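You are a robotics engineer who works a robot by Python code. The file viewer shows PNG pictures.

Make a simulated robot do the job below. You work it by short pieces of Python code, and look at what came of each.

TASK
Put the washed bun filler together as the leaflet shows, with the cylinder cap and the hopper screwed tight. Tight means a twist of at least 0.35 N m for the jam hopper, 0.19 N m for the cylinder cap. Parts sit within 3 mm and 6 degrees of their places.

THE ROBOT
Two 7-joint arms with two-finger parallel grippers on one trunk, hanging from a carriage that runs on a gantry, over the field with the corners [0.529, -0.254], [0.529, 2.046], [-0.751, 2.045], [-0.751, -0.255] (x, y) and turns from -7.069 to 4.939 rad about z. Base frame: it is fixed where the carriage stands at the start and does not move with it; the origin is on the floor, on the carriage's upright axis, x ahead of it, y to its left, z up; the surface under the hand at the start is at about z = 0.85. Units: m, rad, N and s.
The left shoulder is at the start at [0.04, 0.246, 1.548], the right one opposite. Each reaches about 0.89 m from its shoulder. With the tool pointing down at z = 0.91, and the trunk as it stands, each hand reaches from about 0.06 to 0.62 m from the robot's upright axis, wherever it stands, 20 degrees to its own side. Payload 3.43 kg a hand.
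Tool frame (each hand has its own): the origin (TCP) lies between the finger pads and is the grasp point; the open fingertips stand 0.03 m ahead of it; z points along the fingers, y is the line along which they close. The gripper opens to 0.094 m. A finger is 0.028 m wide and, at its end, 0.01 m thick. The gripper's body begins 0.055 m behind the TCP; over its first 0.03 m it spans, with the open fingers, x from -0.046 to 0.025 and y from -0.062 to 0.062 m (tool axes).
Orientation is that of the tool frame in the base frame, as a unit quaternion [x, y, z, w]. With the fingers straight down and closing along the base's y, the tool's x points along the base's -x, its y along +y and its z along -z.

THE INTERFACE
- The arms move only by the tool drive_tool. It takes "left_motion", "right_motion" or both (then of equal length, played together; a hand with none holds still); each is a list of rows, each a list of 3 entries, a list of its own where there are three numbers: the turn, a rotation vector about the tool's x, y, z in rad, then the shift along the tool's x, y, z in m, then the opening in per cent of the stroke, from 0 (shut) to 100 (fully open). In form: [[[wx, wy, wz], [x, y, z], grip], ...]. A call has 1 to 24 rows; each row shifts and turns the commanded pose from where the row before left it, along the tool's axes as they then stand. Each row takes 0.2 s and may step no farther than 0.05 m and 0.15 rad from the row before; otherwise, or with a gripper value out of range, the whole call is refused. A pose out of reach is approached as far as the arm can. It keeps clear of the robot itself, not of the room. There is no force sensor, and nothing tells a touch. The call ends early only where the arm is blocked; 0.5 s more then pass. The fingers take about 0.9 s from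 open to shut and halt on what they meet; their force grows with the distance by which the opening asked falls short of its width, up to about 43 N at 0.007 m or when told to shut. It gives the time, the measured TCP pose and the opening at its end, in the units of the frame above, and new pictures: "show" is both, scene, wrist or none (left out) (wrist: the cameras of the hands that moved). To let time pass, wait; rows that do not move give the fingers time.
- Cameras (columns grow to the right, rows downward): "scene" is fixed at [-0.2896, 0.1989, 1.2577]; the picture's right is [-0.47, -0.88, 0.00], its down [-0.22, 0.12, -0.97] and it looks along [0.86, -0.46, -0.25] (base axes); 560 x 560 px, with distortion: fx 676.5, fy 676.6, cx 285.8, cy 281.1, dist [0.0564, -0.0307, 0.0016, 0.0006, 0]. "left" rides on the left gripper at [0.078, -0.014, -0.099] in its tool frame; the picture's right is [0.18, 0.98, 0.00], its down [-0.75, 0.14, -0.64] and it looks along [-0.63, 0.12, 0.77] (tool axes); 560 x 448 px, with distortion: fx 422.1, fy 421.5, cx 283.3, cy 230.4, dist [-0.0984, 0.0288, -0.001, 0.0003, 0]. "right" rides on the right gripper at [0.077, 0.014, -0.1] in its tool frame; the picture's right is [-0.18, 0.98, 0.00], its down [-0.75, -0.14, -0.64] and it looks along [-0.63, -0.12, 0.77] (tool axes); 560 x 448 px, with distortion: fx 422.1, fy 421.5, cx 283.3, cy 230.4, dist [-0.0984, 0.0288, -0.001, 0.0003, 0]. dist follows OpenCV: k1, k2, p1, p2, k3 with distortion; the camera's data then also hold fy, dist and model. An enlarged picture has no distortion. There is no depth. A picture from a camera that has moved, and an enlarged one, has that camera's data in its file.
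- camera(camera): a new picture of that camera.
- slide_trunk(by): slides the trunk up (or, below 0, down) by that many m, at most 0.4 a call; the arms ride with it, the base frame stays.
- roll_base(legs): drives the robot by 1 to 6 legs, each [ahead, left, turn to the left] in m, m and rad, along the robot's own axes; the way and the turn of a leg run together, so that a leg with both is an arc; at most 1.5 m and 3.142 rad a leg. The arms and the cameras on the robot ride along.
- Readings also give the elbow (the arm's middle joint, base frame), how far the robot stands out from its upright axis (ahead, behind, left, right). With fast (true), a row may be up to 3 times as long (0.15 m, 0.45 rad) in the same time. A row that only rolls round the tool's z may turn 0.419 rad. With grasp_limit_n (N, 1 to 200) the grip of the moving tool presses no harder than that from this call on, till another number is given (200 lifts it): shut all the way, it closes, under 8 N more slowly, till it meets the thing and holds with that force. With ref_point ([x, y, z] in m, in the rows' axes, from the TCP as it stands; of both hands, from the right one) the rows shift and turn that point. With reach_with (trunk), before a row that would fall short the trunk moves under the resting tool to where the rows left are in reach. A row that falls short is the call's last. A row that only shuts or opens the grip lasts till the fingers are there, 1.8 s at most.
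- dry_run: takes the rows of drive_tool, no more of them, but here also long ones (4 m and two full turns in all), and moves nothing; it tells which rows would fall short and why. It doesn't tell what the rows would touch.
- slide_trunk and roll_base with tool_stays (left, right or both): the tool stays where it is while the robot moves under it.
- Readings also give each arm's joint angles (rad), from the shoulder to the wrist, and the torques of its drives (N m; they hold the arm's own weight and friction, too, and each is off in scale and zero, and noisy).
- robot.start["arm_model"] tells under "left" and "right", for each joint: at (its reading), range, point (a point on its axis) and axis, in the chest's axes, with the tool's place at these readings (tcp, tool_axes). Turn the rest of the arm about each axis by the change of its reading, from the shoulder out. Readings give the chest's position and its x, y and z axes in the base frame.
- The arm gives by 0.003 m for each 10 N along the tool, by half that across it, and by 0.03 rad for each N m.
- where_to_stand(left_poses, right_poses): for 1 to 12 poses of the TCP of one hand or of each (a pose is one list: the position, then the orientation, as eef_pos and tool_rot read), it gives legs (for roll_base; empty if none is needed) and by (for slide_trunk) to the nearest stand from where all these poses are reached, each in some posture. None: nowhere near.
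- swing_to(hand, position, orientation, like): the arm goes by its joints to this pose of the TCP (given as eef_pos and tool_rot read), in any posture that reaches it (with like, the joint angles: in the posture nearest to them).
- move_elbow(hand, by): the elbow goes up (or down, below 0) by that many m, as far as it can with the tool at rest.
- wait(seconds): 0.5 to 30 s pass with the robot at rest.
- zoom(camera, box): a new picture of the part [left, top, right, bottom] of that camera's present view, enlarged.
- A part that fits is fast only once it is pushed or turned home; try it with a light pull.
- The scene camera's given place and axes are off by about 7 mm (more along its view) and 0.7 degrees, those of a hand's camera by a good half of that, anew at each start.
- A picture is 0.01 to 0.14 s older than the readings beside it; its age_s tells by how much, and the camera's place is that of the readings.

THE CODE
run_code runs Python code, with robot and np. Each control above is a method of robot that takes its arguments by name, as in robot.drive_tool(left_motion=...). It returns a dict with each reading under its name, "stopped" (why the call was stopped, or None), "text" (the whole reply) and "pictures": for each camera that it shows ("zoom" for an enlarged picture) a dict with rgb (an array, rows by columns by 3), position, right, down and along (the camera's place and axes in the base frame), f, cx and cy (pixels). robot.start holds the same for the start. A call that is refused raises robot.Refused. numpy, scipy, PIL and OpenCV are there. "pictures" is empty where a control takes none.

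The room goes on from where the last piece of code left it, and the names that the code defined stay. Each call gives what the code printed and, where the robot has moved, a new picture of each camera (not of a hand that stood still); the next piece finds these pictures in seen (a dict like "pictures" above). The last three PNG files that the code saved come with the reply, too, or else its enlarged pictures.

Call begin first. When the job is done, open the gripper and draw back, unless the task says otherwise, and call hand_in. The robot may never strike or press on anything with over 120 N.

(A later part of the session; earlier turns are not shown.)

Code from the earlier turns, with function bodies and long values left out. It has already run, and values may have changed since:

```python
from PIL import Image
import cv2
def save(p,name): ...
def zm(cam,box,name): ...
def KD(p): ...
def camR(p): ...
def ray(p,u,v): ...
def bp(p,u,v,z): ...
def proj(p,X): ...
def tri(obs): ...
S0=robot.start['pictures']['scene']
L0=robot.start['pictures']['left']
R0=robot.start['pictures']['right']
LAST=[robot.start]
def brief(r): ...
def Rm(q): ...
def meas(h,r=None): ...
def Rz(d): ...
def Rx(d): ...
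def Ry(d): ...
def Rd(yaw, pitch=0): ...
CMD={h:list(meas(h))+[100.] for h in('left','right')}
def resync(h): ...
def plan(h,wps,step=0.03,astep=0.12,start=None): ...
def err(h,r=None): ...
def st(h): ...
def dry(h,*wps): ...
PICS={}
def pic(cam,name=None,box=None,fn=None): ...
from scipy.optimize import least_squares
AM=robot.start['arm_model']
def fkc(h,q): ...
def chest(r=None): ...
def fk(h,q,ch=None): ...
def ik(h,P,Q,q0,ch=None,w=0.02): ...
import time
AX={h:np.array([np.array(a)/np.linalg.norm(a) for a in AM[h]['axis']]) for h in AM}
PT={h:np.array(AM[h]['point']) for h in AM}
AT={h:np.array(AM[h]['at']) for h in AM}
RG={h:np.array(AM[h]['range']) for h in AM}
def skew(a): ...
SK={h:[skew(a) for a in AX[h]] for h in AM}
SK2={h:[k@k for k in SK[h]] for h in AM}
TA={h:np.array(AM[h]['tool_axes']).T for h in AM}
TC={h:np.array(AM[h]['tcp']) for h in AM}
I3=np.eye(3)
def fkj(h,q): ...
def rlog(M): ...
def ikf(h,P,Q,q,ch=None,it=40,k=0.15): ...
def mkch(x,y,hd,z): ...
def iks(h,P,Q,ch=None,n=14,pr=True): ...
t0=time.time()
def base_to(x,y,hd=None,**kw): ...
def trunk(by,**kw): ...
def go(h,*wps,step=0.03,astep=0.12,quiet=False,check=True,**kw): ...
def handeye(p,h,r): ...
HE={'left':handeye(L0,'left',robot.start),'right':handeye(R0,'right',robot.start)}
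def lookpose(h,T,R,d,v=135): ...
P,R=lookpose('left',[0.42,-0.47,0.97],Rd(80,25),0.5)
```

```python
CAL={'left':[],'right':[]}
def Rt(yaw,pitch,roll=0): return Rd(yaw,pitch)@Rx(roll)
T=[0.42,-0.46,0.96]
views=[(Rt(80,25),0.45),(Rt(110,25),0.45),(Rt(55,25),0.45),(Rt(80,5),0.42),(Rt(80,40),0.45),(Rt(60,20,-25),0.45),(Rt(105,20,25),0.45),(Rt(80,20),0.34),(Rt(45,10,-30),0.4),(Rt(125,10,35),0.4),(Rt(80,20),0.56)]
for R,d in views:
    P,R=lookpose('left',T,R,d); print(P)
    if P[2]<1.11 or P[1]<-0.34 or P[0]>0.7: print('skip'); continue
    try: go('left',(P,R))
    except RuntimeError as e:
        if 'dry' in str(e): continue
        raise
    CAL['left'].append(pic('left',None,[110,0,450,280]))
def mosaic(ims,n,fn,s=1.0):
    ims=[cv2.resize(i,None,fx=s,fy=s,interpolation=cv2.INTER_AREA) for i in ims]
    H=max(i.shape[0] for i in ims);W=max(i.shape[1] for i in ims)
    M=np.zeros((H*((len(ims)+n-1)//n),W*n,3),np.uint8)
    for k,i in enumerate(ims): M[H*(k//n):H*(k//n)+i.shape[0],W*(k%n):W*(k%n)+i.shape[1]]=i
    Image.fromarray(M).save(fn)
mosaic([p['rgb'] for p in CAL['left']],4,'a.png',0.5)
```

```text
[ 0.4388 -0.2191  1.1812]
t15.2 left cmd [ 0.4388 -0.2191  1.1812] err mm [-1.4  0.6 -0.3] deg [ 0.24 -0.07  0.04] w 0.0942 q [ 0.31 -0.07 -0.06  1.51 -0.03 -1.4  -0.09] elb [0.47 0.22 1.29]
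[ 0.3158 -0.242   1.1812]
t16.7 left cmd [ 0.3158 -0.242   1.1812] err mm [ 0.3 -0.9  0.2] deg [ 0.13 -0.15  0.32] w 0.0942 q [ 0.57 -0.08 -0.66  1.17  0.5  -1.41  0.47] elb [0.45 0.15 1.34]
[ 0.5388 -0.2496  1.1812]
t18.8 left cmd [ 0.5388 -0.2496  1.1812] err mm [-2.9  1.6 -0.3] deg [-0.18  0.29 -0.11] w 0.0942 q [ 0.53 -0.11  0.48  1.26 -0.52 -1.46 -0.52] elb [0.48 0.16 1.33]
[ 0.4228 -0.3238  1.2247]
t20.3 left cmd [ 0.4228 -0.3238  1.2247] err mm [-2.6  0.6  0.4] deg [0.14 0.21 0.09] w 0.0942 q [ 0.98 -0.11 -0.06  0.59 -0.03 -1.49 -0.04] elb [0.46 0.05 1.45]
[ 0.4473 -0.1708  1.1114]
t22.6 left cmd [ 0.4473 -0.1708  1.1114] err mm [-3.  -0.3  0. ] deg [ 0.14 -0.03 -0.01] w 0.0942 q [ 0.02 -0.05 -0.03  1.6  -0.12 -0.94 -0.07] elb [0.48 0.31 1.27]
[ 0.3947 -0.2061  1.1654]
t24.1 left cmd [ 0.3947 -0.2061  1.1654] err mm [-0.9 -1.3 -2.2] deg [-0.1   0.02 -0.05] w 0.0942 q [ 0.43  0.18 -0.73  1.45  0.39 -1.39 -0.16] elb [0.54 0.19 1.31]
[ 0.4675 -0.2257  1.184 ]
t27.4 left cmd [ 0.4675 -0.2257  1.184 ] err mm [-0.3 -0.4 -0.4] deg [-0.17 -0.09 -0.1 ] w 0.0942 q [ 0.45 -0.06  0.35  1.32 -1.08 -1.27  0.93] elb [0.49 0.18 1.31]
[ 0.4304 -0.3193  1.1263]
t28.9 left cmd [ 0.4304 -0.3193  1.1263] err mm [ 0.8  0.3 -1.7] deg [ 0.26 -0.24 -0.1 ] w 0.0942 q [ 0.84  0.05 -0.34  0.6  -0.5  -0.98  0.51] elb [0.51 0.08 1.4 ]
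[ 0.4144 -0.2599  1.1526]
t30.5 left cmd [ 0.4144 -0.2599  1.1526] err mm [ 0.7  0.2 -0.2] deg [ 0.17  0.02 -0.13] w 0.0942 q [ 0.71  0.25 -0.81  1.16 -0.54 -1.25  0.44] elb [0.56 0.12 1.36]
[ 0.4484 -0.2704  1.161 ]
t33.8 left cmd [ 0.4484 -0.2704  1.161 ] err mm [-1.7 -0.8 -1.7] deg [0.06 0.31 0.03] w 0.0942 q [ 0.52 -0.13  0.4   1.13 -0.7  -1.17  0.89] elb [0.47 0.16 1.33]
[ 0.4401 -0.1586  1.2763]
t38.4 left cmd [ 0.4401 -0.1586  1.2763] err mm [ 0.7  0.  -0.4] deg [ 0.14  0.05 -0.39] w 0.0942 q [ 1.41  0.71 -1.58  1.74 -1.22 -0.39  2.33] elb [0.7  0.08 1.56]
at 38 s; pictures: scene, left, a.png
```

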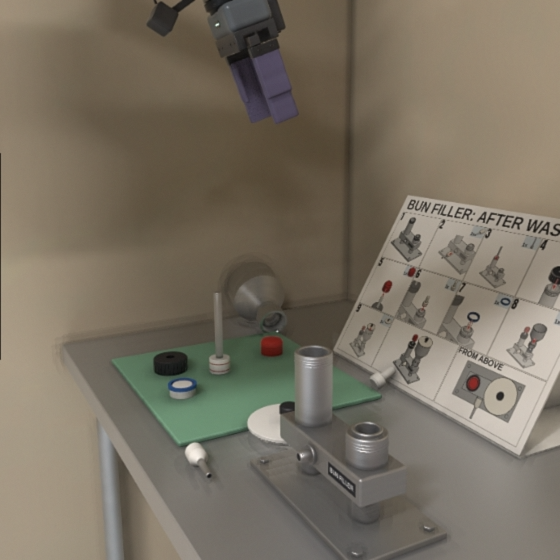

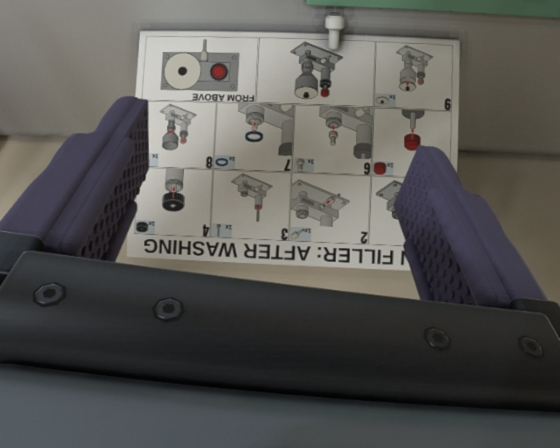

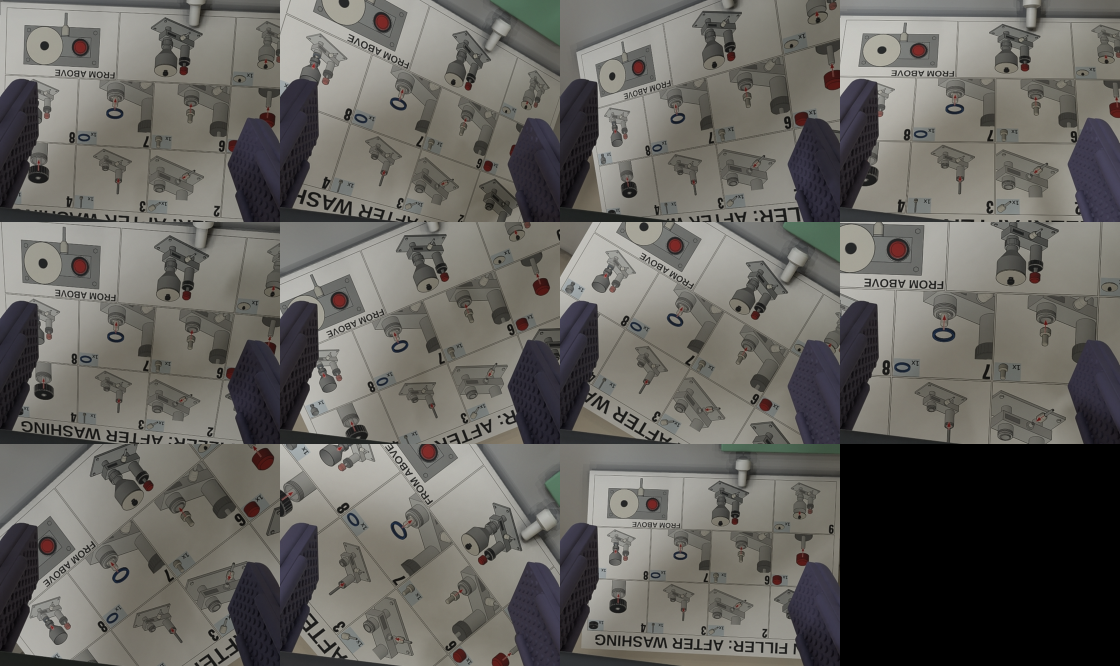

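```python
CAL['scene']=[pic('scene',None,b) for b in([330,190,560,460],[345,200,475,330],[430,205,560,335],[420,320,560,460])]
def expm(v): return cv2.Rodrigues(np.array(v,float))[0]
def toolpose(p):
    # mean of the tool reading and the pose implied by the picture's camera data
    P,R=p['meas']; t,C=HE[p['cam']]; R2=camR(p)@C.T; P2=np.array(p['position'])-R2@t
    return (P+P2)/2, R@expm(rlog(R.T@R2)/2)
ts=[];rs=[]
for p in CAL['left']:
    P,R=p['meas'];ts.append(R.T@(p['position']-P));rs.append(rlog(HE['left'][1].T@R.T@camR(p)))
print(np.mean(ts,0),np.std(ts,0),np.degrees(np.mean(rs,0)),np.degrees(np.std(rs,0)))
HE['left']=(np.mean(ts,0),HE['left'][1]@expm(np.mean(rs,0)))
# first plane guess
sift=cv2.SIFT_create(3000,contrastThreshold=0.02)
def fmask(p):
    g=p['rgb'].astype(int); m=np.ones(g.shape[:2],np.uint8)*255
    if p['cam']!='scene':
        dark=((g[...,2]>g[...,1]+6)&(g.sum(2)<330)).astype(np.uint8)
        dark=cv2.morphologyEx(cv2.morphologyEx(dark,cv2.MORPH_CLOSE,np.ones((9,9))),cv2.MORPH_OPEN,np.ones((21,21)))
        m[cv2.dilate(dark,np.ones((25,25)))>0]=0
    return m
def feats(p): return sift.detectAndCompute(cv2.cvtColor(p['rgb'],cv2.COLOR_RGB2GRAY),fmask(p))
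a,b=CAL['left'][1],CAL['left'][2]
ka,da=feats(a);kb,db=feats(b)
ms=[m for m,n in cv2.BFMatcher().knnMatch(da,db,2) if m.distance<0.75*n.distance]
A=np.array([ka[m.queryIdx].pt for m in ms]);B=np.array([kb[m.trainIdx].pt for m in ms])
H,inl=cv2.findHomography(A,B,cv2.RANSAC,1.5);inl=inl[:,0]>0
X=np.array([tri([(a,*u),(b,*v)])[0] for u,v in zip(A[inl],B[inl])])
c0=X.mean(0);n0=np.linalg.svd(X-c0)[2][2];n0*=np.sign(n0[1]);print(len(X),c0,n0,np.std((X-c0)@n0),X.min(0),X.max(0))
```

```text
[ 0.0767 -0.0142 -0.0989] [0.0009 0.0006 0.0006] [0.0508 0.0274 0.0538] [0.1181 0.0692 0.091 ]
186 [ 0.4125 -0.4605  0.9901] [0.0066 0.8646 0.5024] 0.00032495603178312084 [ 0.2714 -0.5199  0.8839] [ 0.5776 -0.3998  1.0925]
at 38 s; pictures: 065_zoom.png, 066_zoom.png, 067_zoom.png
```

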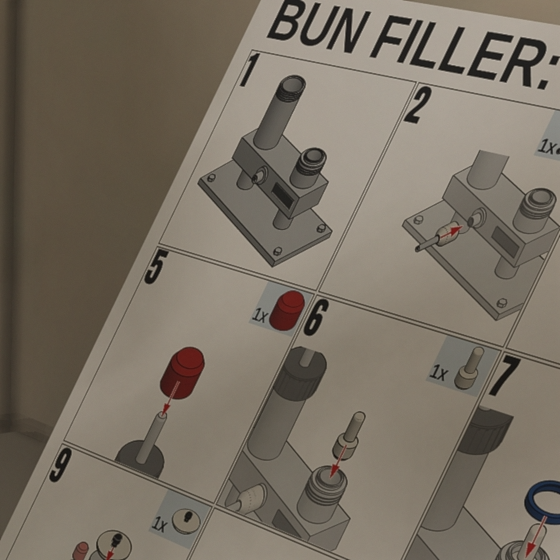

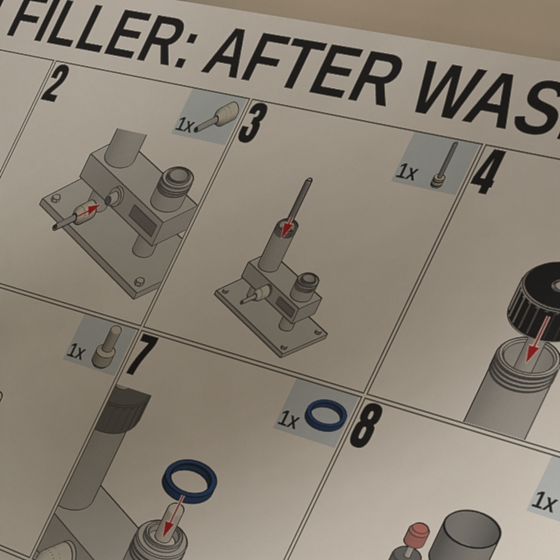

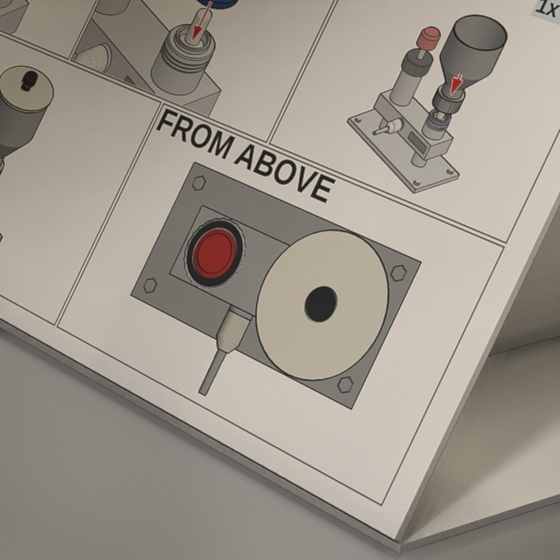

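```python
def plane_axes(c,n):
    ex=np.array([-1.,0,0]);ex=ex-n*(ex@n);ex/=np.linalg.norm(ex);ey=np.cross(ex,n)
    if ey[2]>0: ey=-ey
    return ex,ey
RES=0.0005;RW,RH=900,640
def rectH(p,o,C,c,n):
    ex,ey=plane_axes(c,n); org=c-ex*RES*RW*0.55-ey*RES*RH*0.5
    K,_=KD(p); return K@C.T@np.array([ex*RES,ey*RES,org-o]).T
def rect(p,o,C,c,n):
    H=rectH(p,o,C,c,n); g=cv2.cvtColor(p['rgb'],cv2.COLOR_RGB2GRAY).astype(np.float32)
    w=cv2.warpPerspective(g,H,(RW,RH),flags=cv2.INTER_CUBIC|cv2.WARP_INVERSE_MAP,borderMode=cv2.BORDER_REPLICATE)
    m=cv2.warpPerspective(fmask(p),H,(RW,RH),flags=cv2.INTER_NEAREST|cv2.WARP_INVERSE_MAP)
    m[:,:75]=0;m[:,850:]=0;m[:50]=0;m[555:]=0
    w=cv2.GaussianBlur(w,(0,0),1.5)/(cv2.GaussianBlur(w,(0,0),20)+5)
    return np.clip(w*170,0,255).astype(np.uint8),cv2.erode(m,np.ones((25,25))),H
def lkmatch(ra,rb):
    m=ra[1]&rb[1]
    f=cv2.goodFeaturesToTrack(ra[0],60,0.05,25,mask=m)
    if f is None or len(f)<10: return None
    g,s,e=cv2.calcOpticalFlowPyrLK(ra[0],rb[0],f,None,winSize=(31,31),maxLevel=3,criteria=(3,50,0.001))
    ok=s[:,0]>0
    if ok.sum()<10: return None
    f=f[ok];g=g[ok];H,inl=cv2.findHomography(f,g,cv2.RANSAC,0.6)
    if H is None: return None
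    inl=inl[:,0]>0
    if inl.sum()<12: return None
    return cv2.perspectiveTransform(f[inl].astype(float),ra[2])[:,0],cv2.perspectiveTransform(g[inl].astype(float),rb[2])[:,0]
SC0=(np.array(S0['position']),camR(S0))
def BA(views,iters=2):
    hv=[i for i,p in enumerate(views) if p['cam']!='scene']; tp={i:toolpose(views[i]) for i in hv}
    off={'scene':3,'left':9,'right':15}
    x=np.zeros(21+6*len(hv))
    def unpack(x):
        n=n0+np.array([x[0],0,x[1]]);n/=np.linalg.norm(n);c=c0+n0*x[2];cams=[]
        for i,p in enumerate(views):
            d=x[off[p['cam']]:off[p['cam']]+6]
            if p['cam']=='scene': cams.append((SC0[0]+d[:3],expm(d[3:])@SC0[1]))
            else:
                k=21+6*hv.index(i);P=tp[i][0]+x[k:k+3];R=expm(x[k+3:k+6])@tp[i][1];t,C=HE[p['cam']]
                cams.append((P+R@(t+d[:3]),R@expm(d[3:])@C))
        return c,n,cams
    for it in range(iters):
        c,n,cams=unpack(x); rr=[rect(p,*cm,c,n) for p,cm in zip(views,cams)]; M=[]
        for i in range(len(views)):
            for j in range(i):
                if views[i]['cam']=='scene' and views[j]['cam']=='scene': continue
                if 'scene' not in(views[i]['cam'],views[j]['cam']) and (i-j) not in(1,2,3,5,8,13): continue
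                m=lkmatch(rr[i],rr[j])
                if m is None: continue
                nn=lambda p,u:np.c_[(u[:,0]-p['cx'])/p['f'],(u[:,1]-p['cy'])/p['f'],np.ones(len(u))]
                M.append((i,j,nn(views[i],m[0]),nn(views[j],m[1])))
        def f(x):
            c,n,cams=unpack(x);out=[]
            def hit(cm,u):
                d=u@cm[1].T;return cm[0]+d*(((c-cm[0])@n)/(d@n))[:,None]
            for i,j,u,v in M: out.append(((hit(cams[i],u)-hit(cams[j],v))[:,[0,2]]/0.0003).ravel())
            out.append(x[21:]/np.tile([.0006]*3+[.0012]*3,len(hv)))
            out.append(x[3:21]/np.array([.008]*3+[.012]*3+([.004]*3+[.007]*3)*2))
            return np.concatenate(out)
        s=least_squares(f,x,x_scale=1e-3,max_nfev=8);x=s.x
        sd=np.sqrt(np.diag(np.linalg.pinv(s.jac.T@s.jac)))
        print(len(M),'rms',np.std(s.fun[:-(18+6*len(hv))])*0.3,'mm')
    for k,o in off.items(): print(k,x[o:o+3]*1000,np.degrees(x[o+3:o+6]),'sd',sd[o:o+3]*1000,np.degrees(sd[o+3:o+6]))
    d=x[21:].reshape(-1,6);print('view sd',d[:,:3].std(0)*1000,np.degrees(d[:,3:].std(0)))
    c,n,cams=unpack(x);print(c,n)
    return x,c,n,cams,rr
t0=time.time()
xb,cb,nb,cams,rr=BA(CAL['left']+CAL['scene']);print(time.time()-t0)
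for p,cm in zip(CAL['left'],cams):
    t,C=HE['left'];R=cm[1]@(expm(xb[12:15])@C).T;P=cm[0]-R@(t+xb[9:12])
    print('cmd',np.round((P-p['cmd'][0])*1000,1),np.round(np.degrees(rlog(R@p['cmd'][1].T)),2),'meas',np.round((P-p['meas'][0])*1000,1),np.round(np.degrees(rlog(R@p['meas'][1].T)),2))
mosaic([np.dstack([rr[10][0],rr[11][0],rr[0][0]])],1,'a.png')
```

```text
80 rms 0.09171628035268937 mm
79 rms 0.092856661384367 mm
scene [-4.3033  1.6182 -5.7731] [ 0.2477 -0.4863  0.1645] sd [2.3618 2.3276 1.5675] [0.0564 0.0751 0.0804]
left [-2.8831  1.47   -3.7856] [-0.239   0.2599  0.2892] sd [0.7792 0.5422 1.4201] [0.0636 0.0528 0.0902]
right [0. 0. 0.] [-0.  0.  0.] sd [4. 4. 4.] [0.4011 0.4011 0.4011]
view sd [0.3848 0.4897 0.3852] [0.0381 0.0356 0.0406]
[ 0.4125 -0.4601  0.9903] [0.0011 0.8655 0.5009]
9.735209226608276
cmd [-1.6  0.7 -0.3] [ 0.24 -0.    0.05] meas [-0.3  0.2 -0. ] [-0.    0.06  0.01]
cmd [-0.  -0.3 -0.8] [ 0.03 -0.16  0.25] meas [-0.4  0.6 -1. ] [-0.1  -0.01 -0.07]
cmd [-3.4  1.7 -0.5] [-0.18  0.3   0.05] meas [-0.5  0.1 -0.2] [0.   0.01 0.16]
cmd [-2.6  0.8  0.7] [ 0.11  0.08 -0.03] meas [-0.   0.2  0.2] [-0.03 -0.12 -0.11]
cmd [-3.1 -0.2 -0.3] [ 0.19 -0.    0.01] meas [-0.2  0.1 -0.3] [0.05 0.02 0.03]
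cmd [-0.9 -1.3 -1.9] [ 0.06 -0.12  0.  ] meas [0.1 0.1 0.3] [ 0.16 -0.14  0.06]
cmd [-0.5 -0.3 -0.8] [-0.06 -0.03 -0.13] meas [-0.3  0.1 -0.4] [ 0.11  0.06 -0.03]
cmd [ 0.5  0.6 -1.1] [ 0.21 -0.11 -0.13] meas [-0.3  0.2  0.6] [-0.06  0.13 -0.02]
cmd [ 0.5 -0.5  0.4] [ 0.14  0.01 -0.12] meas [-0.2 -0.7  0.6] [-0.03 -0.01  0.01]
cmd [-0.8  0.2 -0.9] [-0.02  0.3   0.01] meas [0.9 1.  0.7] [-0.09 -0.01 -0.02]
cmd [ 0.6 -1.6 -1.1] [ 0.04  0.02 -0.39] meas [-0.1 -1.6 -0.7] [-0.11 -0.03 -0.  ]
at 38 s; pictures: a.png
```

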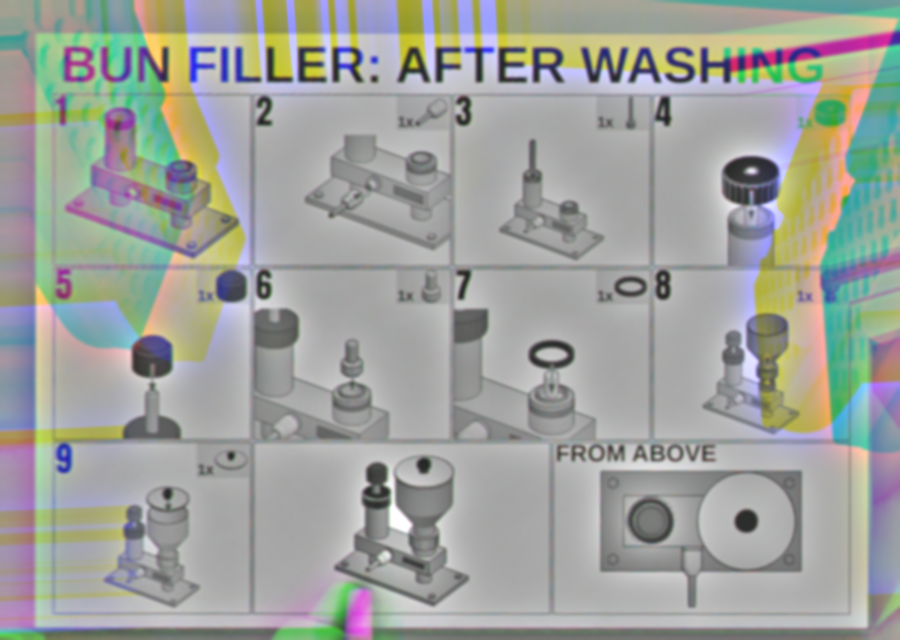

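```python
HT={'left':(HE['left'][0]+xb[9:12],expm(xb[12:15])@HE['left'][1]),'right':HE['right']}
SC=(SC0[0]+xb[3:6],expm(xb[6:9])@SC0[1])
def fix(p):
    q=dict(p); q['raw']=p.get('raw',p)
    if p['cam']=='scene': o,C=SC
    else:
        P,R=toolpose(q['raw']); t,C=HT[p['cam']]; o=P+R@t; C=R@C; q['tool']=(P,R)
    q['position']=o;q['right'],q['down'],q['along']=C.T
    return q
_pic=pic
def pic(cam,name=None,box=None,fn=None):
    p=fix(_pic(cam,None,box,fn))
    if name: PICS[name]=p
    return p
def campose(cam):
    if cam=='scene': o,C=SC
    else:
        P,R=meas(cam);t,C=HT[cam];o=P+R@t;C=R@C
    b=dict(S0 if cam=='scene' else L0); b['position']=o;b['right'],b['down'],b['along']=C.T; return b
def zat(cam,X,size,name=None,fn=None):
    # enlarged picture of a world point; size in metres across
    b=campose(cam);u,v=proj(b,X)[0];d=(np.array(X)-b['position'])@b['along'];s=max(size*b['f']/d/2,20)
    Hh=560 if cam=='scene' else 448
    sv=s if cam=='scene' else s*0.8
    s=min(s,280);sv=min(sv,Hh/2)
    u=np.clip(u,s,560-s);v=np.clip(v,sv,Hh-sv)
    return pic(cam,name,[u-s,v-sv,u+s,v+sv],fn)
PICS['L1']=fix(PICS['L1'])
P,R=lookpose('left',[0.68,-0.22,0.86],Rd(100,0),0.42); print(P)
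go('left',(P,R))
pic('left','L3',fn='a.png');
```

```text
[ 0.6397 -0.1135  1.1347]
t40.7 left cmd [ 0.6397 -0.1135  1.1347] err mm [ 1.1 -1.5 -1.4] deg [ 0.09 -0.07 -0.18] w 0.0942 q [ 1.2   0.86 -1.64  1.29 -1.17 -0.14  2.14] elb [0.74 0.13 1.51]
at 41 s; pictures: scene, left, a.png
```

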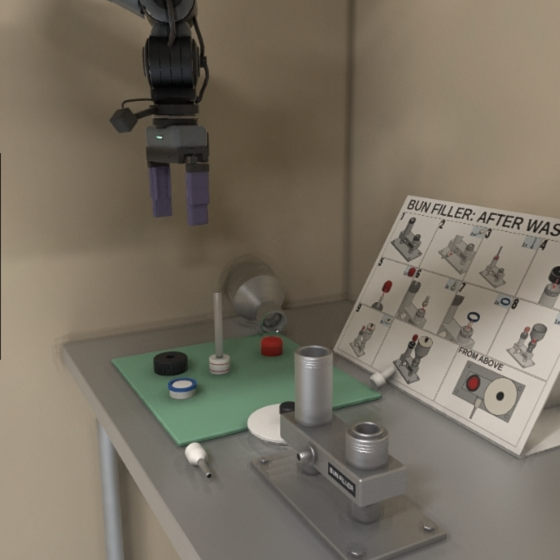

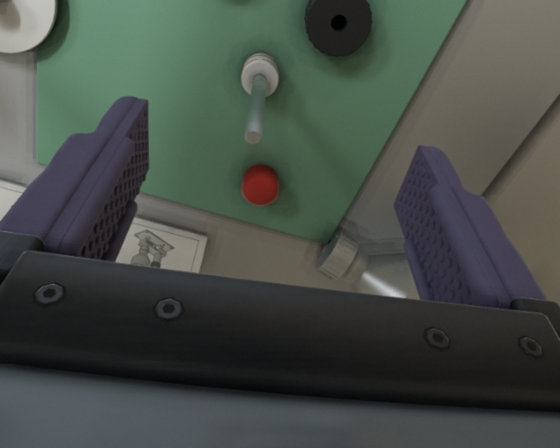

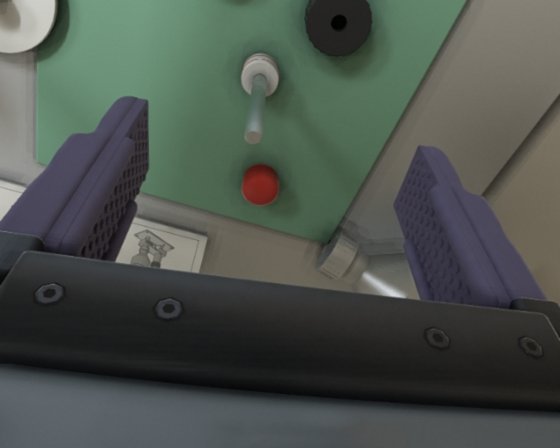

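```python
pic('left','Lparts',[190,0,400,215],'b.png')
print('wall',bp(PICS['L3'],520,148,0.85),bp(PICS['L3'],555,100,0.85))
P,R=lookpose('left',[0.82,-0.39,0.89],Rd(110,15),0.45); print(P)
go('left',(P,R))
pic('left','L4');
pic('left','L4z',[170,20,400,250],'a.png');
```

```text
wall [ 0.9231 -0.1535  0.85  ] [ 0.9211 -0.097   0.85  ]
[ 0.7297 -0.211   1.1486]
t42.1 left cmd [ 0.7297 -0.211   1.1486] err mm [-0.2 -3.  -1.5] deg [-0.04  0.15 -0.06] w 0.0942 q [ 1.22  0.81 -1.63  0.96 -0.95 -0.14  2.03] elb [0.73 0.11 1.51]
at 42 s; pictures: scene, left, b.png, a.png
```

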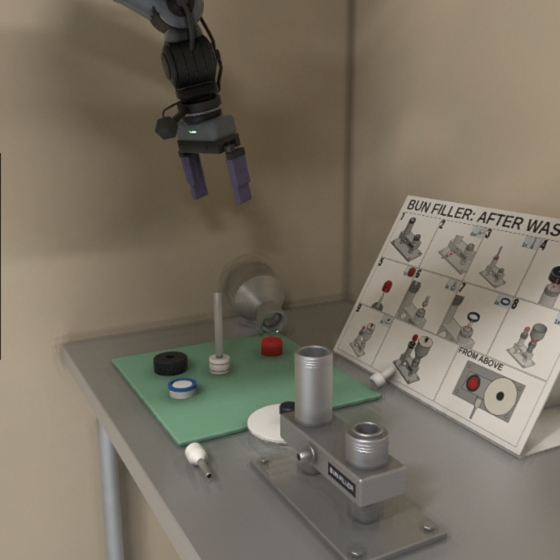

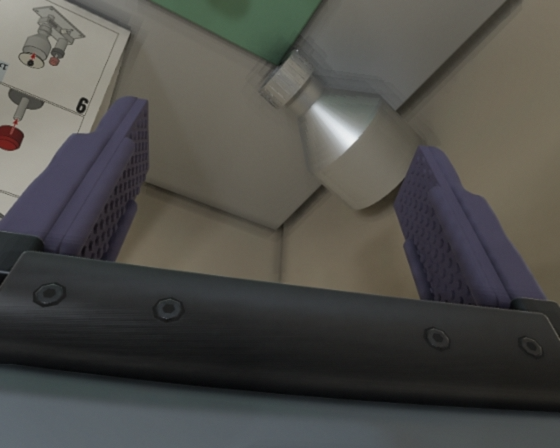

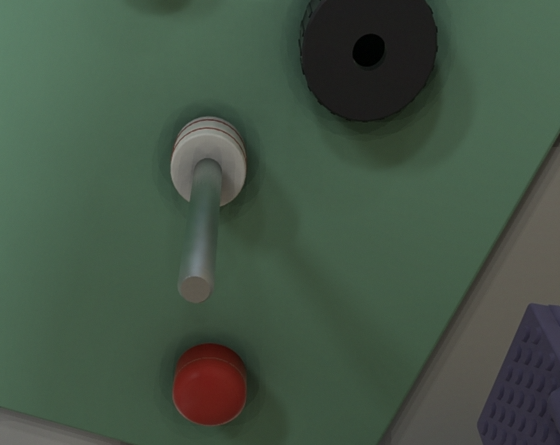

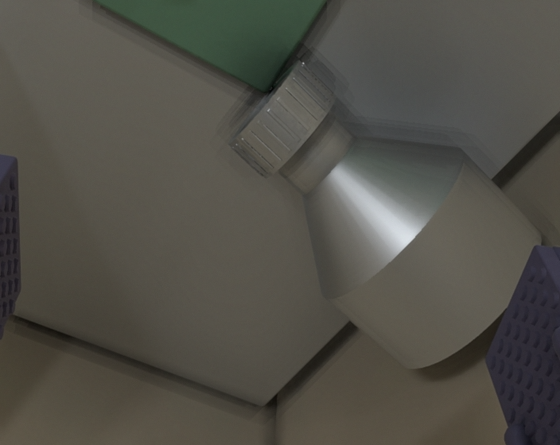

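```python
PICS['Shop']=zat('scene',[0.84,-0.37,0.9],0.17)
P,R=lookpose('left',[0.43,-0.10,0.86],Rd(100,-5),0.33); print(P)
go('left',([0.62,-0.12,1.15],Rd(100,5)),([P[0],P[1],1.15],R),(P,R))
pic('left','L5');
zat('left',[0.40,-0.05,0.86],0.10,'noz1','a.png');
zat('left',[0.43,-0.19,0.86],0.15,'lid1','b.png');
zat('scene',[0.395,-0.05,0.86],0.08,'nozS','c.png');
```

```text
[ 0.4072 -0.0489  1.0601]
t45.8 left cmd [ 0.4072 -0.0489  1.0601] err mm [-0.8  0.  -1.6] deg [ 0.04  0.06 -0.09] w 0.0942 q [ 1.09  0.45 -1.73  1.35 -1.15 -0.26  2.59] elb [0.62 0.07 1.45]
at 46 s; pictures: scene, left, a.png, b.png, c.png
```

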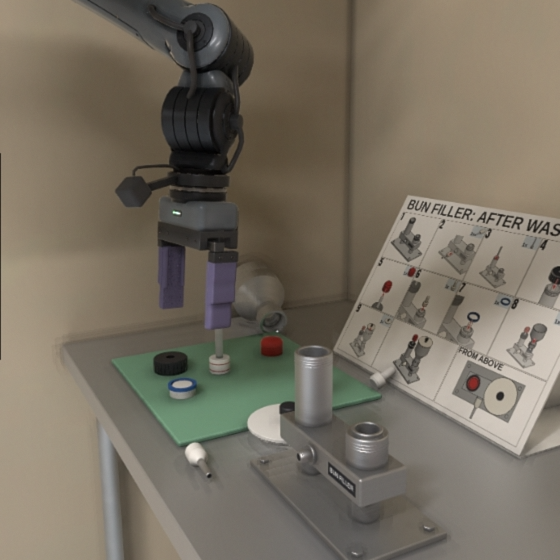

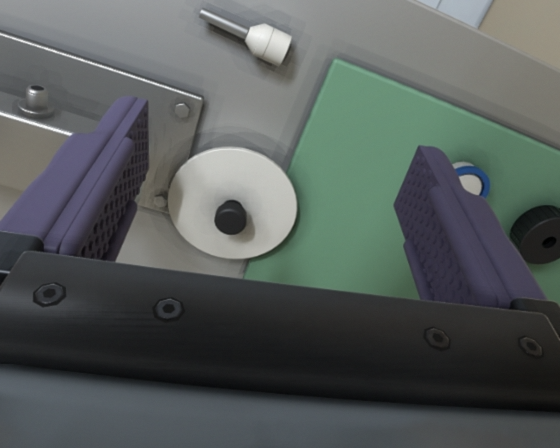

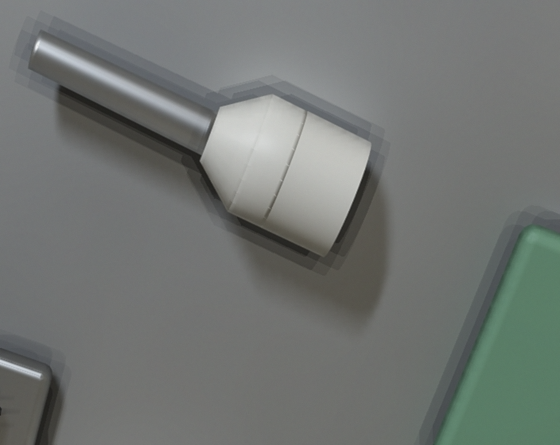

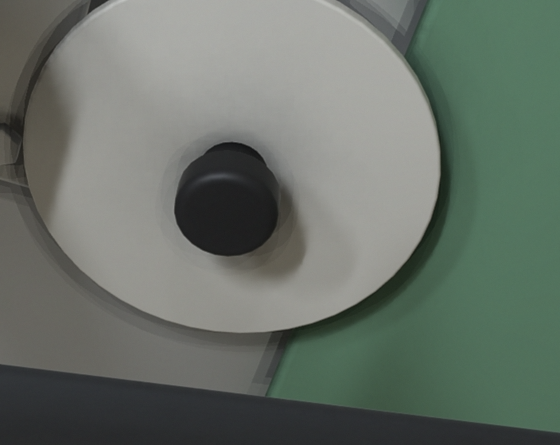

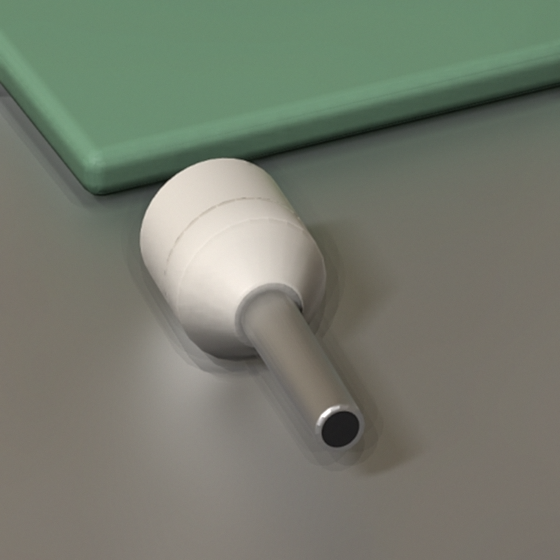

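```python
FV=[]
def fillerpics(cam,tag):
    zat(cam,[0.308,-0.172,0.99],0.09,'cyl'+tag); zat(cam,[0.213,-0.172,0.95],0.08,'soc'+tag); zat(cam,[0.27,-0.145,0.905],0.06,'spi'+tag); pic(cam,'full'+tag)
for tag,R,d in(('A',Rt(100,10),0.30),('B',Rt(60,0),0.31),('C',Rt(120,-8),0.31)):
    P,R=lookpose('left',[0.265,-0.172,0.95],R,d,v=120); print(P)
    go('left',(P,R)); fillerpics('left',tag)
mosaic([PICS[k+t]['rgb'] for t in 'ABC' for k in('full','cyl','soc','spi')],4,'a.png',0.7)
```

```text
[ 0.2422 -0.0965  1.1112]
t47.5 left cmd [ 0.2422 -0.0965  1.1112] err mm [ 0.9 -0.2 -0.4] deg [ 0.14 -0.01  0.02] w 0.0942 q [ 1.15  0.06 -1.7   1.2  -1.21 -0.5   2.81] elb [0.49 0.04 1.46]
[ 0.2829 -0.1207  1.1314]
t49.1 left cmd [ 0.2829 -0.1207  1.1314] err mm [-0.2  0.5 -0.8] deg [ 0.   -0.   -0.25] w 0.0942 q [ 1.28  0.09 -1.8   1.12 -1.21 -0.15  2.04] elb [0.5  0.03 1.5 ]
[ 0.2424 -0.1532  1.1371]
t51.4 left cmd [ 0.2424 -0.1532  1.1371] err mm [-0.   0.1  0.8] deg [0.31 0.03 0.07] w 0.0942 q [ 1.21 -0.2  -1.58  0.44 -1.34 -0.07  2.69] elb [0.4  0.04 1.49]
at 51 s; pictures: scene, left, a.png
```

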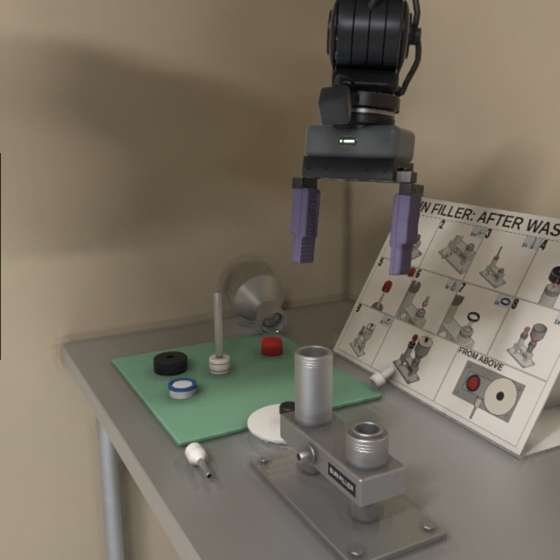

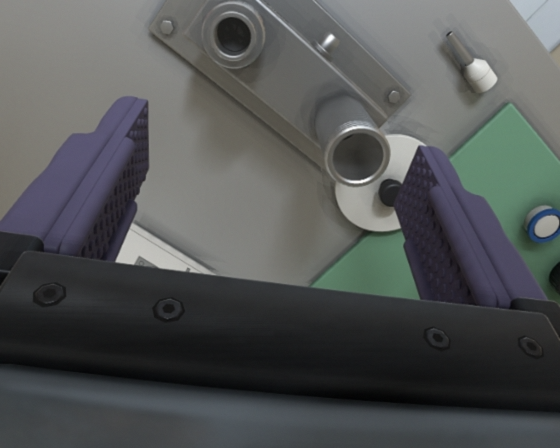

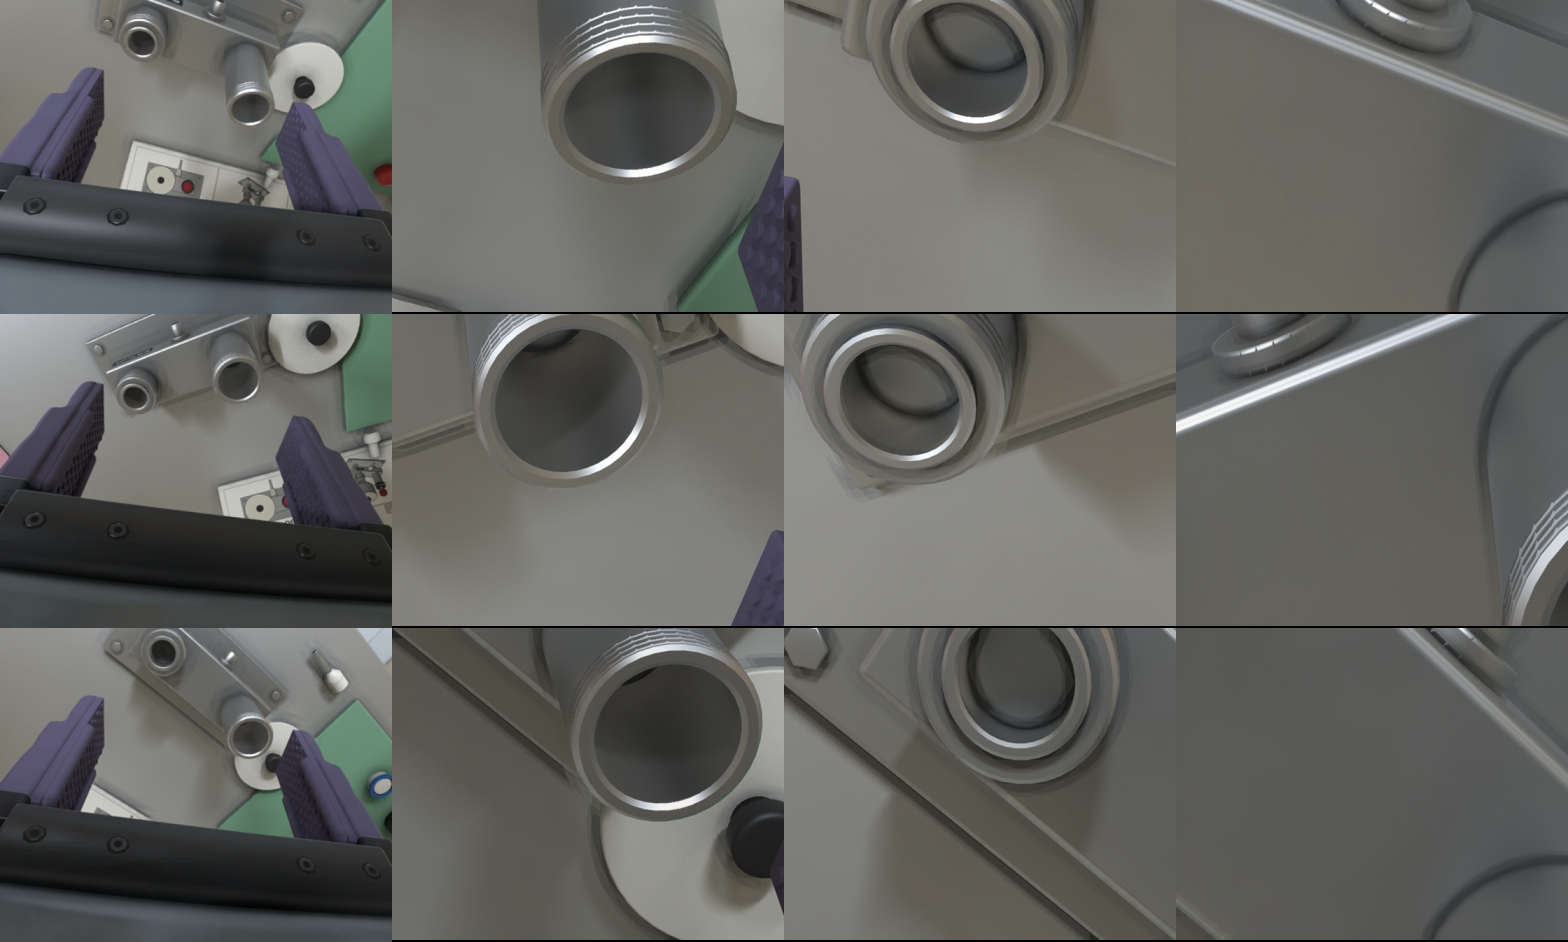

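```python
from scipy.ndimage import map_coordinates, gaussian_filter
def basis(a):
    a=np.array(a,float);a/=np.linalg.norm(a);u=np.cross(a,[0,0,1.] if abs(a[2])<0.9 else [0,1.,0]);u/=np.linalg.norm(u);return a,u,np.cross(a,u)
def circ(o,c,a,r,mode='all',n=48):
    # mode: all; front/back = half that faces / is turned away from the camera; or (deg0,deg1) from the camera direction
    a,_,_=basis(a);d=o-c;u=d-a*(d@a);u/=np.linalg.norm(u);v=np.cross(a,u)
    lo,hi={'all':(0,360),'front':(-80,80),'back':(100,260)}.get(mode,mode) if isinstance(mode,str) else mode
    t=np.radians(np.linspace(lo,hi,n if mode=='all' else n//2,endpoint=mode!='all'))[:,None]
    return c+r*(np.cos(t)*u+np.sin(t)*v), -np.sin(t)*u+np.cos(t)*v
def side(o,c0,a,r0,L,r1=None,n=12,which=(1,-1)):
    r1=r0 if r1 is None else r1
    a,_,_=basis(a);d=o-c0;h=d@a;u=d-a*h;D=np.linalg.norm(u);u/=D;v=np.cross(a,u)
    cs=np.clip((r0+h*(r1-r0)/L)/D,-1,1);sn=np.sqrt(1-cs*cs);s=np.linspace(0.08,0.92,n)[:,None];X=[];T=[]
    for sg in which:
        e=cs*u+sg*sn*v;A=c0+r0*e;B=c0+a*L+r1*e;X.append(A+s*(B-A));T.append(np.tile((B-A)/np.linalg.norm(B-A),(n,1)))
    return np.vstack(X),np.vstack(T)
def seg(A,B,n=20):
    A=np.array(A,float);B=np.array(B,float);s=np.linspace(0,1,n)[:,None];return A+s*(B-A),np.tile((B-A)/np.linalg.norm(B-A),(n,1))
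def prj(p,X):
    if 'dist' in p: return proj(p,X)
    Xc=(np.atleast_2d(X)-p['position'])@np.array([p['right'],p['down'],p['along']]).T
    return Xc[:,:2]/Xc[:,2:]*p['f']+[p['cx'],p['cy']]
def draw(p,curves,pts=None,gain=1.0):
    im=np.clip(p['rgb']*gain,0,255).astype(np.uint8).copy()
    for X,T in curves:
        for u in prj(p,X):
            if np.all(np.abs(u)<5000): cv2.circle(im,(int(round(u[0]*8)),int(round(u[1]*8))),10,(0,255,0),-1,cv2.LINE_AA,3)
    if pts is not None:
        for u in pts: cv2.circle(im,(int(round(u[0]*8)),int(round(u[1]*8))),7,(255,0,255),-1,cv2.LINE_AA,3)
    return im
def fit(model,x0,ps,ws=(10,5,3,2),prior=None,fn=None,free=0.0,s=0.7,ncol=3,gain=1.3,thr=1.0):
    # model(x,o,k) -> list of (points,tangents); free>0 lets each picture shift by that sd (m)
    x0=np.array(x0,float);nx=len(x0);x=np.r_[x0,np.zeros(3*len(ps))]
    G=[gaussian_filter(p['rgb'].astype(float),(1,1,0)) for p in ps]
    def curves(x,k):
        dd=x[nx+3*k:nx+3*k+3]*(1 if free else 0)
        return [(X+dd,T) for X,T in model(x[:nx],ps[k]['position']-dd,k)]
    for w in ws:
        obs=[]
        for k,p in enumerate(ps):
            cv=curves(x,k);X=np.vstack([c[0] for c in cv]);T=np.vstack([c[1] for c in cv])
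            u=prj(p,X);t=prj(p,X+T*1e-5)-u;t/=np.linalg.norm(t,axis=1)[:,None];nr=t[:,::-1]*[1,-1]
            ss=np.arange(-w-1,w+1.01,0.25);Q=u[:,None]+ss[None,:,None]*nr[:,None]
            V=0
            for dt in(-2,0,2):
                Q2=Q+dt*t[:,None];V=V+np.stack([map_coordinates(G[k][...,c],[Q2[...,1],Q2[...,0]],order=1,mode='nearest') for c in range(3)],-1)/3
            g=np.linalg.norm(V[:,4:]-V[:,:-4],axis=2);sm=ss[2:-2];i=g.argmax(1)
            Hh,Ww=G[k].shape[:2];ok=(g.max(1)>thr)&(i>0)&(i<len(sm)-1)&(u[:,0]>3)&(u[:,0]<Ww-4)&(u[:,1]>3)&(u[:,1]<Hh-4)
            sc=np.linalg.norm(X.mean(0)-p['position'])/p['f']*1000
            obs.append((ok,u+sm[i][:,None]*nr,nr,sc))
        def f(x):
            out=[]
            for k,p in enumerate(ps):
                X=np.vstack([c[0] for c in curves(x,k)]);ok,e,nr,sc=obs[k]
                out.append((((prj(p,X)-e)*nr).sum(1))[ok]*sc/0.15)
            out.append(x[nx:]/(free or 1)*3)
            if prior is not None: out.append((x[:nx]-x0)/np.array(prior))
            return np.concatenate(out)
        so=least_squares(f,x,loss='soft_l1' if w>4 else 'cauchy',x_scale=1e-3,max_nfev=25);x=so.x
    print('fit',np.round(x[:nx],5),'med res mm %.3f'%(np.median(np.abs(so.fun))*0.15),('shifts',np.round(x[nx:].reshape(-1,3)*1000,1).tolist()) if free else '')
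    if fn: mosaic([draw(p,curves(x,k),obs[k][1][obs[k][0]],gain) for k,p in enumerate(ps)],ncol,fn,s)
    return x[:nx]
Z=np.array([0,0,1.])
S0f=fix(dict(S0,cam='scene'))
cyl,e=tri([(PICS['cylA'],354,160),(PICS['cylB'],251,123),(PICS['cylC'],393,153),(S0f,314,351)]);print(cyl,e)
soc,e=tri([(PICS['socA'],263,87),(PICS['socB'],166,123),(PICS['socC'],330,83),(S0f,367,428)]);print(soc,e)
spi,e=tri([(PICS['fullC'],333,35),(PICS['L1'],271,29),(S0f,299,457)]);print(spi,e)
zat('scene',cyl-[0,0,0.015],0.09,'cylS','a.png');zat('scene',soc-[0,0,0.015],0.08,'socS','b.png');zat('scene',spi,0.06,'spiS','c.png');
```

```text
[ 0.3084 -0.1494  1.0003] [0.0017 0.0007 0.     0.0021]
[ 0.2057 -0.15    0.9541] [0.0015 0.0002 0.0005 0.0012]
[ 0.2635 -0.1067  0.9079] [0.0006 0.0006 0.0006]
at 51 s; pictures: a.png, b.png, c.png
```

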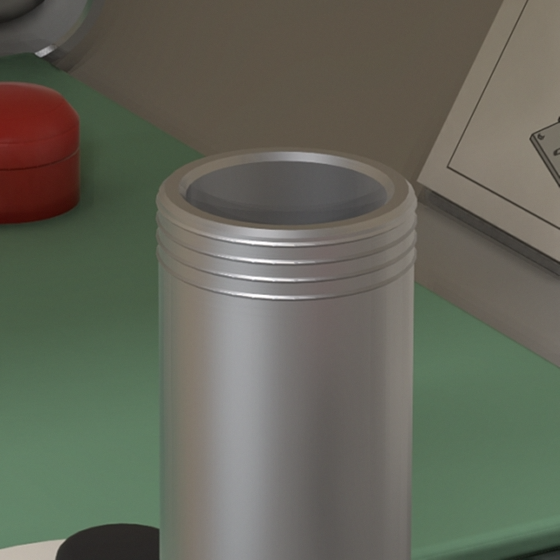

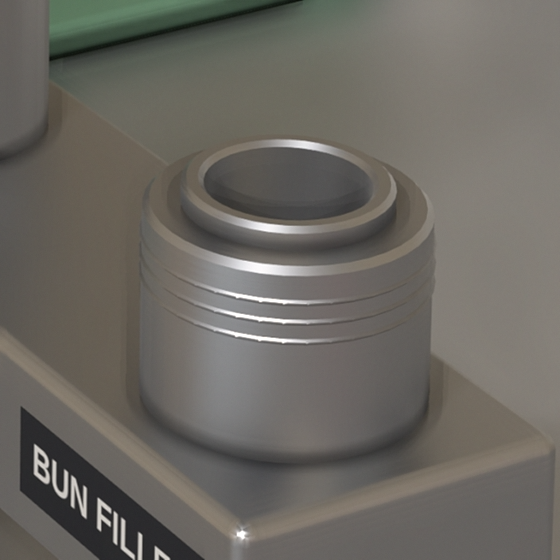

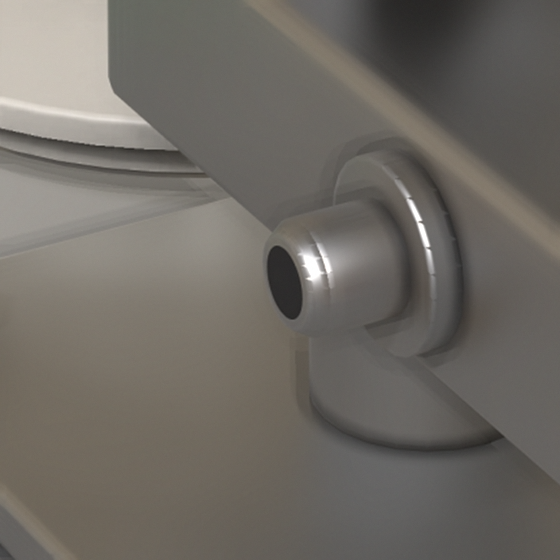

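```python
def mcyl(x,o,k):
    c=x[:3]
    if k==3: return [circ(o,c-Z*0.001,Z,x[3],'back'),side(o,c-Z*0.06,Z,x[4],0.04),circ(o,c,Z,x[5],'back')]
    return [circ(o,c-Z*0.001,Z,x[3]),circ(o,c,Z,x[5],'back')]
xc=fit(mcyl,[0.3084,-0.1494,1.001,0.016,0.0205,0.0195],[PICS['cyl'+t] for t in 'ABCS'],ws=(8,5,3,2),fn='a.png',ncol=2,free=0.0007,s=0.9,prior=[.01,.01,.01,.001,.001,.001])
def msoc(x,o,k):
    c=x[:3]
    if k==3: return [circ(o,c-Z*0.001,Z,x[3],'back'),side(o,c-Z*0.032,Z,x[4],0.012)]
    return [circ(o,c-Z*0.001,Z,x[3])]
xs=fit(msoc,[0.2057,-0.15,0.955,0.012,0.021],[PICS['soc'+t] for t in 'ABCS'],ws=(8,5,3,2),fn='b.png',ncol=2,free=0.0007,s=0.9,prior=[.01,.01,.01,.001,.001])
```

```text
fit [ 0.3088 -0.1495  1.0008  0.0162  0.0206  0.0198] med res mm 0.034 ('shifts', [[0.1, 0.2, -1.7], [0.0, -0.8, -1.2], [-0.1, -0.0, 0.0], [-0.0, -1.4, 0.1]])
fit [ 0.2055 -0.1495  0.9551  0.012   0.0207] med res mm 0.033 ('shifts', [[-0.0, 0.2, -1.4], [0.1, -0.6, -0.1], [-0.1, -0.0, 0.1], [0.0, -1.5, 0.1]])
at 51 s; pictures: a.png, b.png
```

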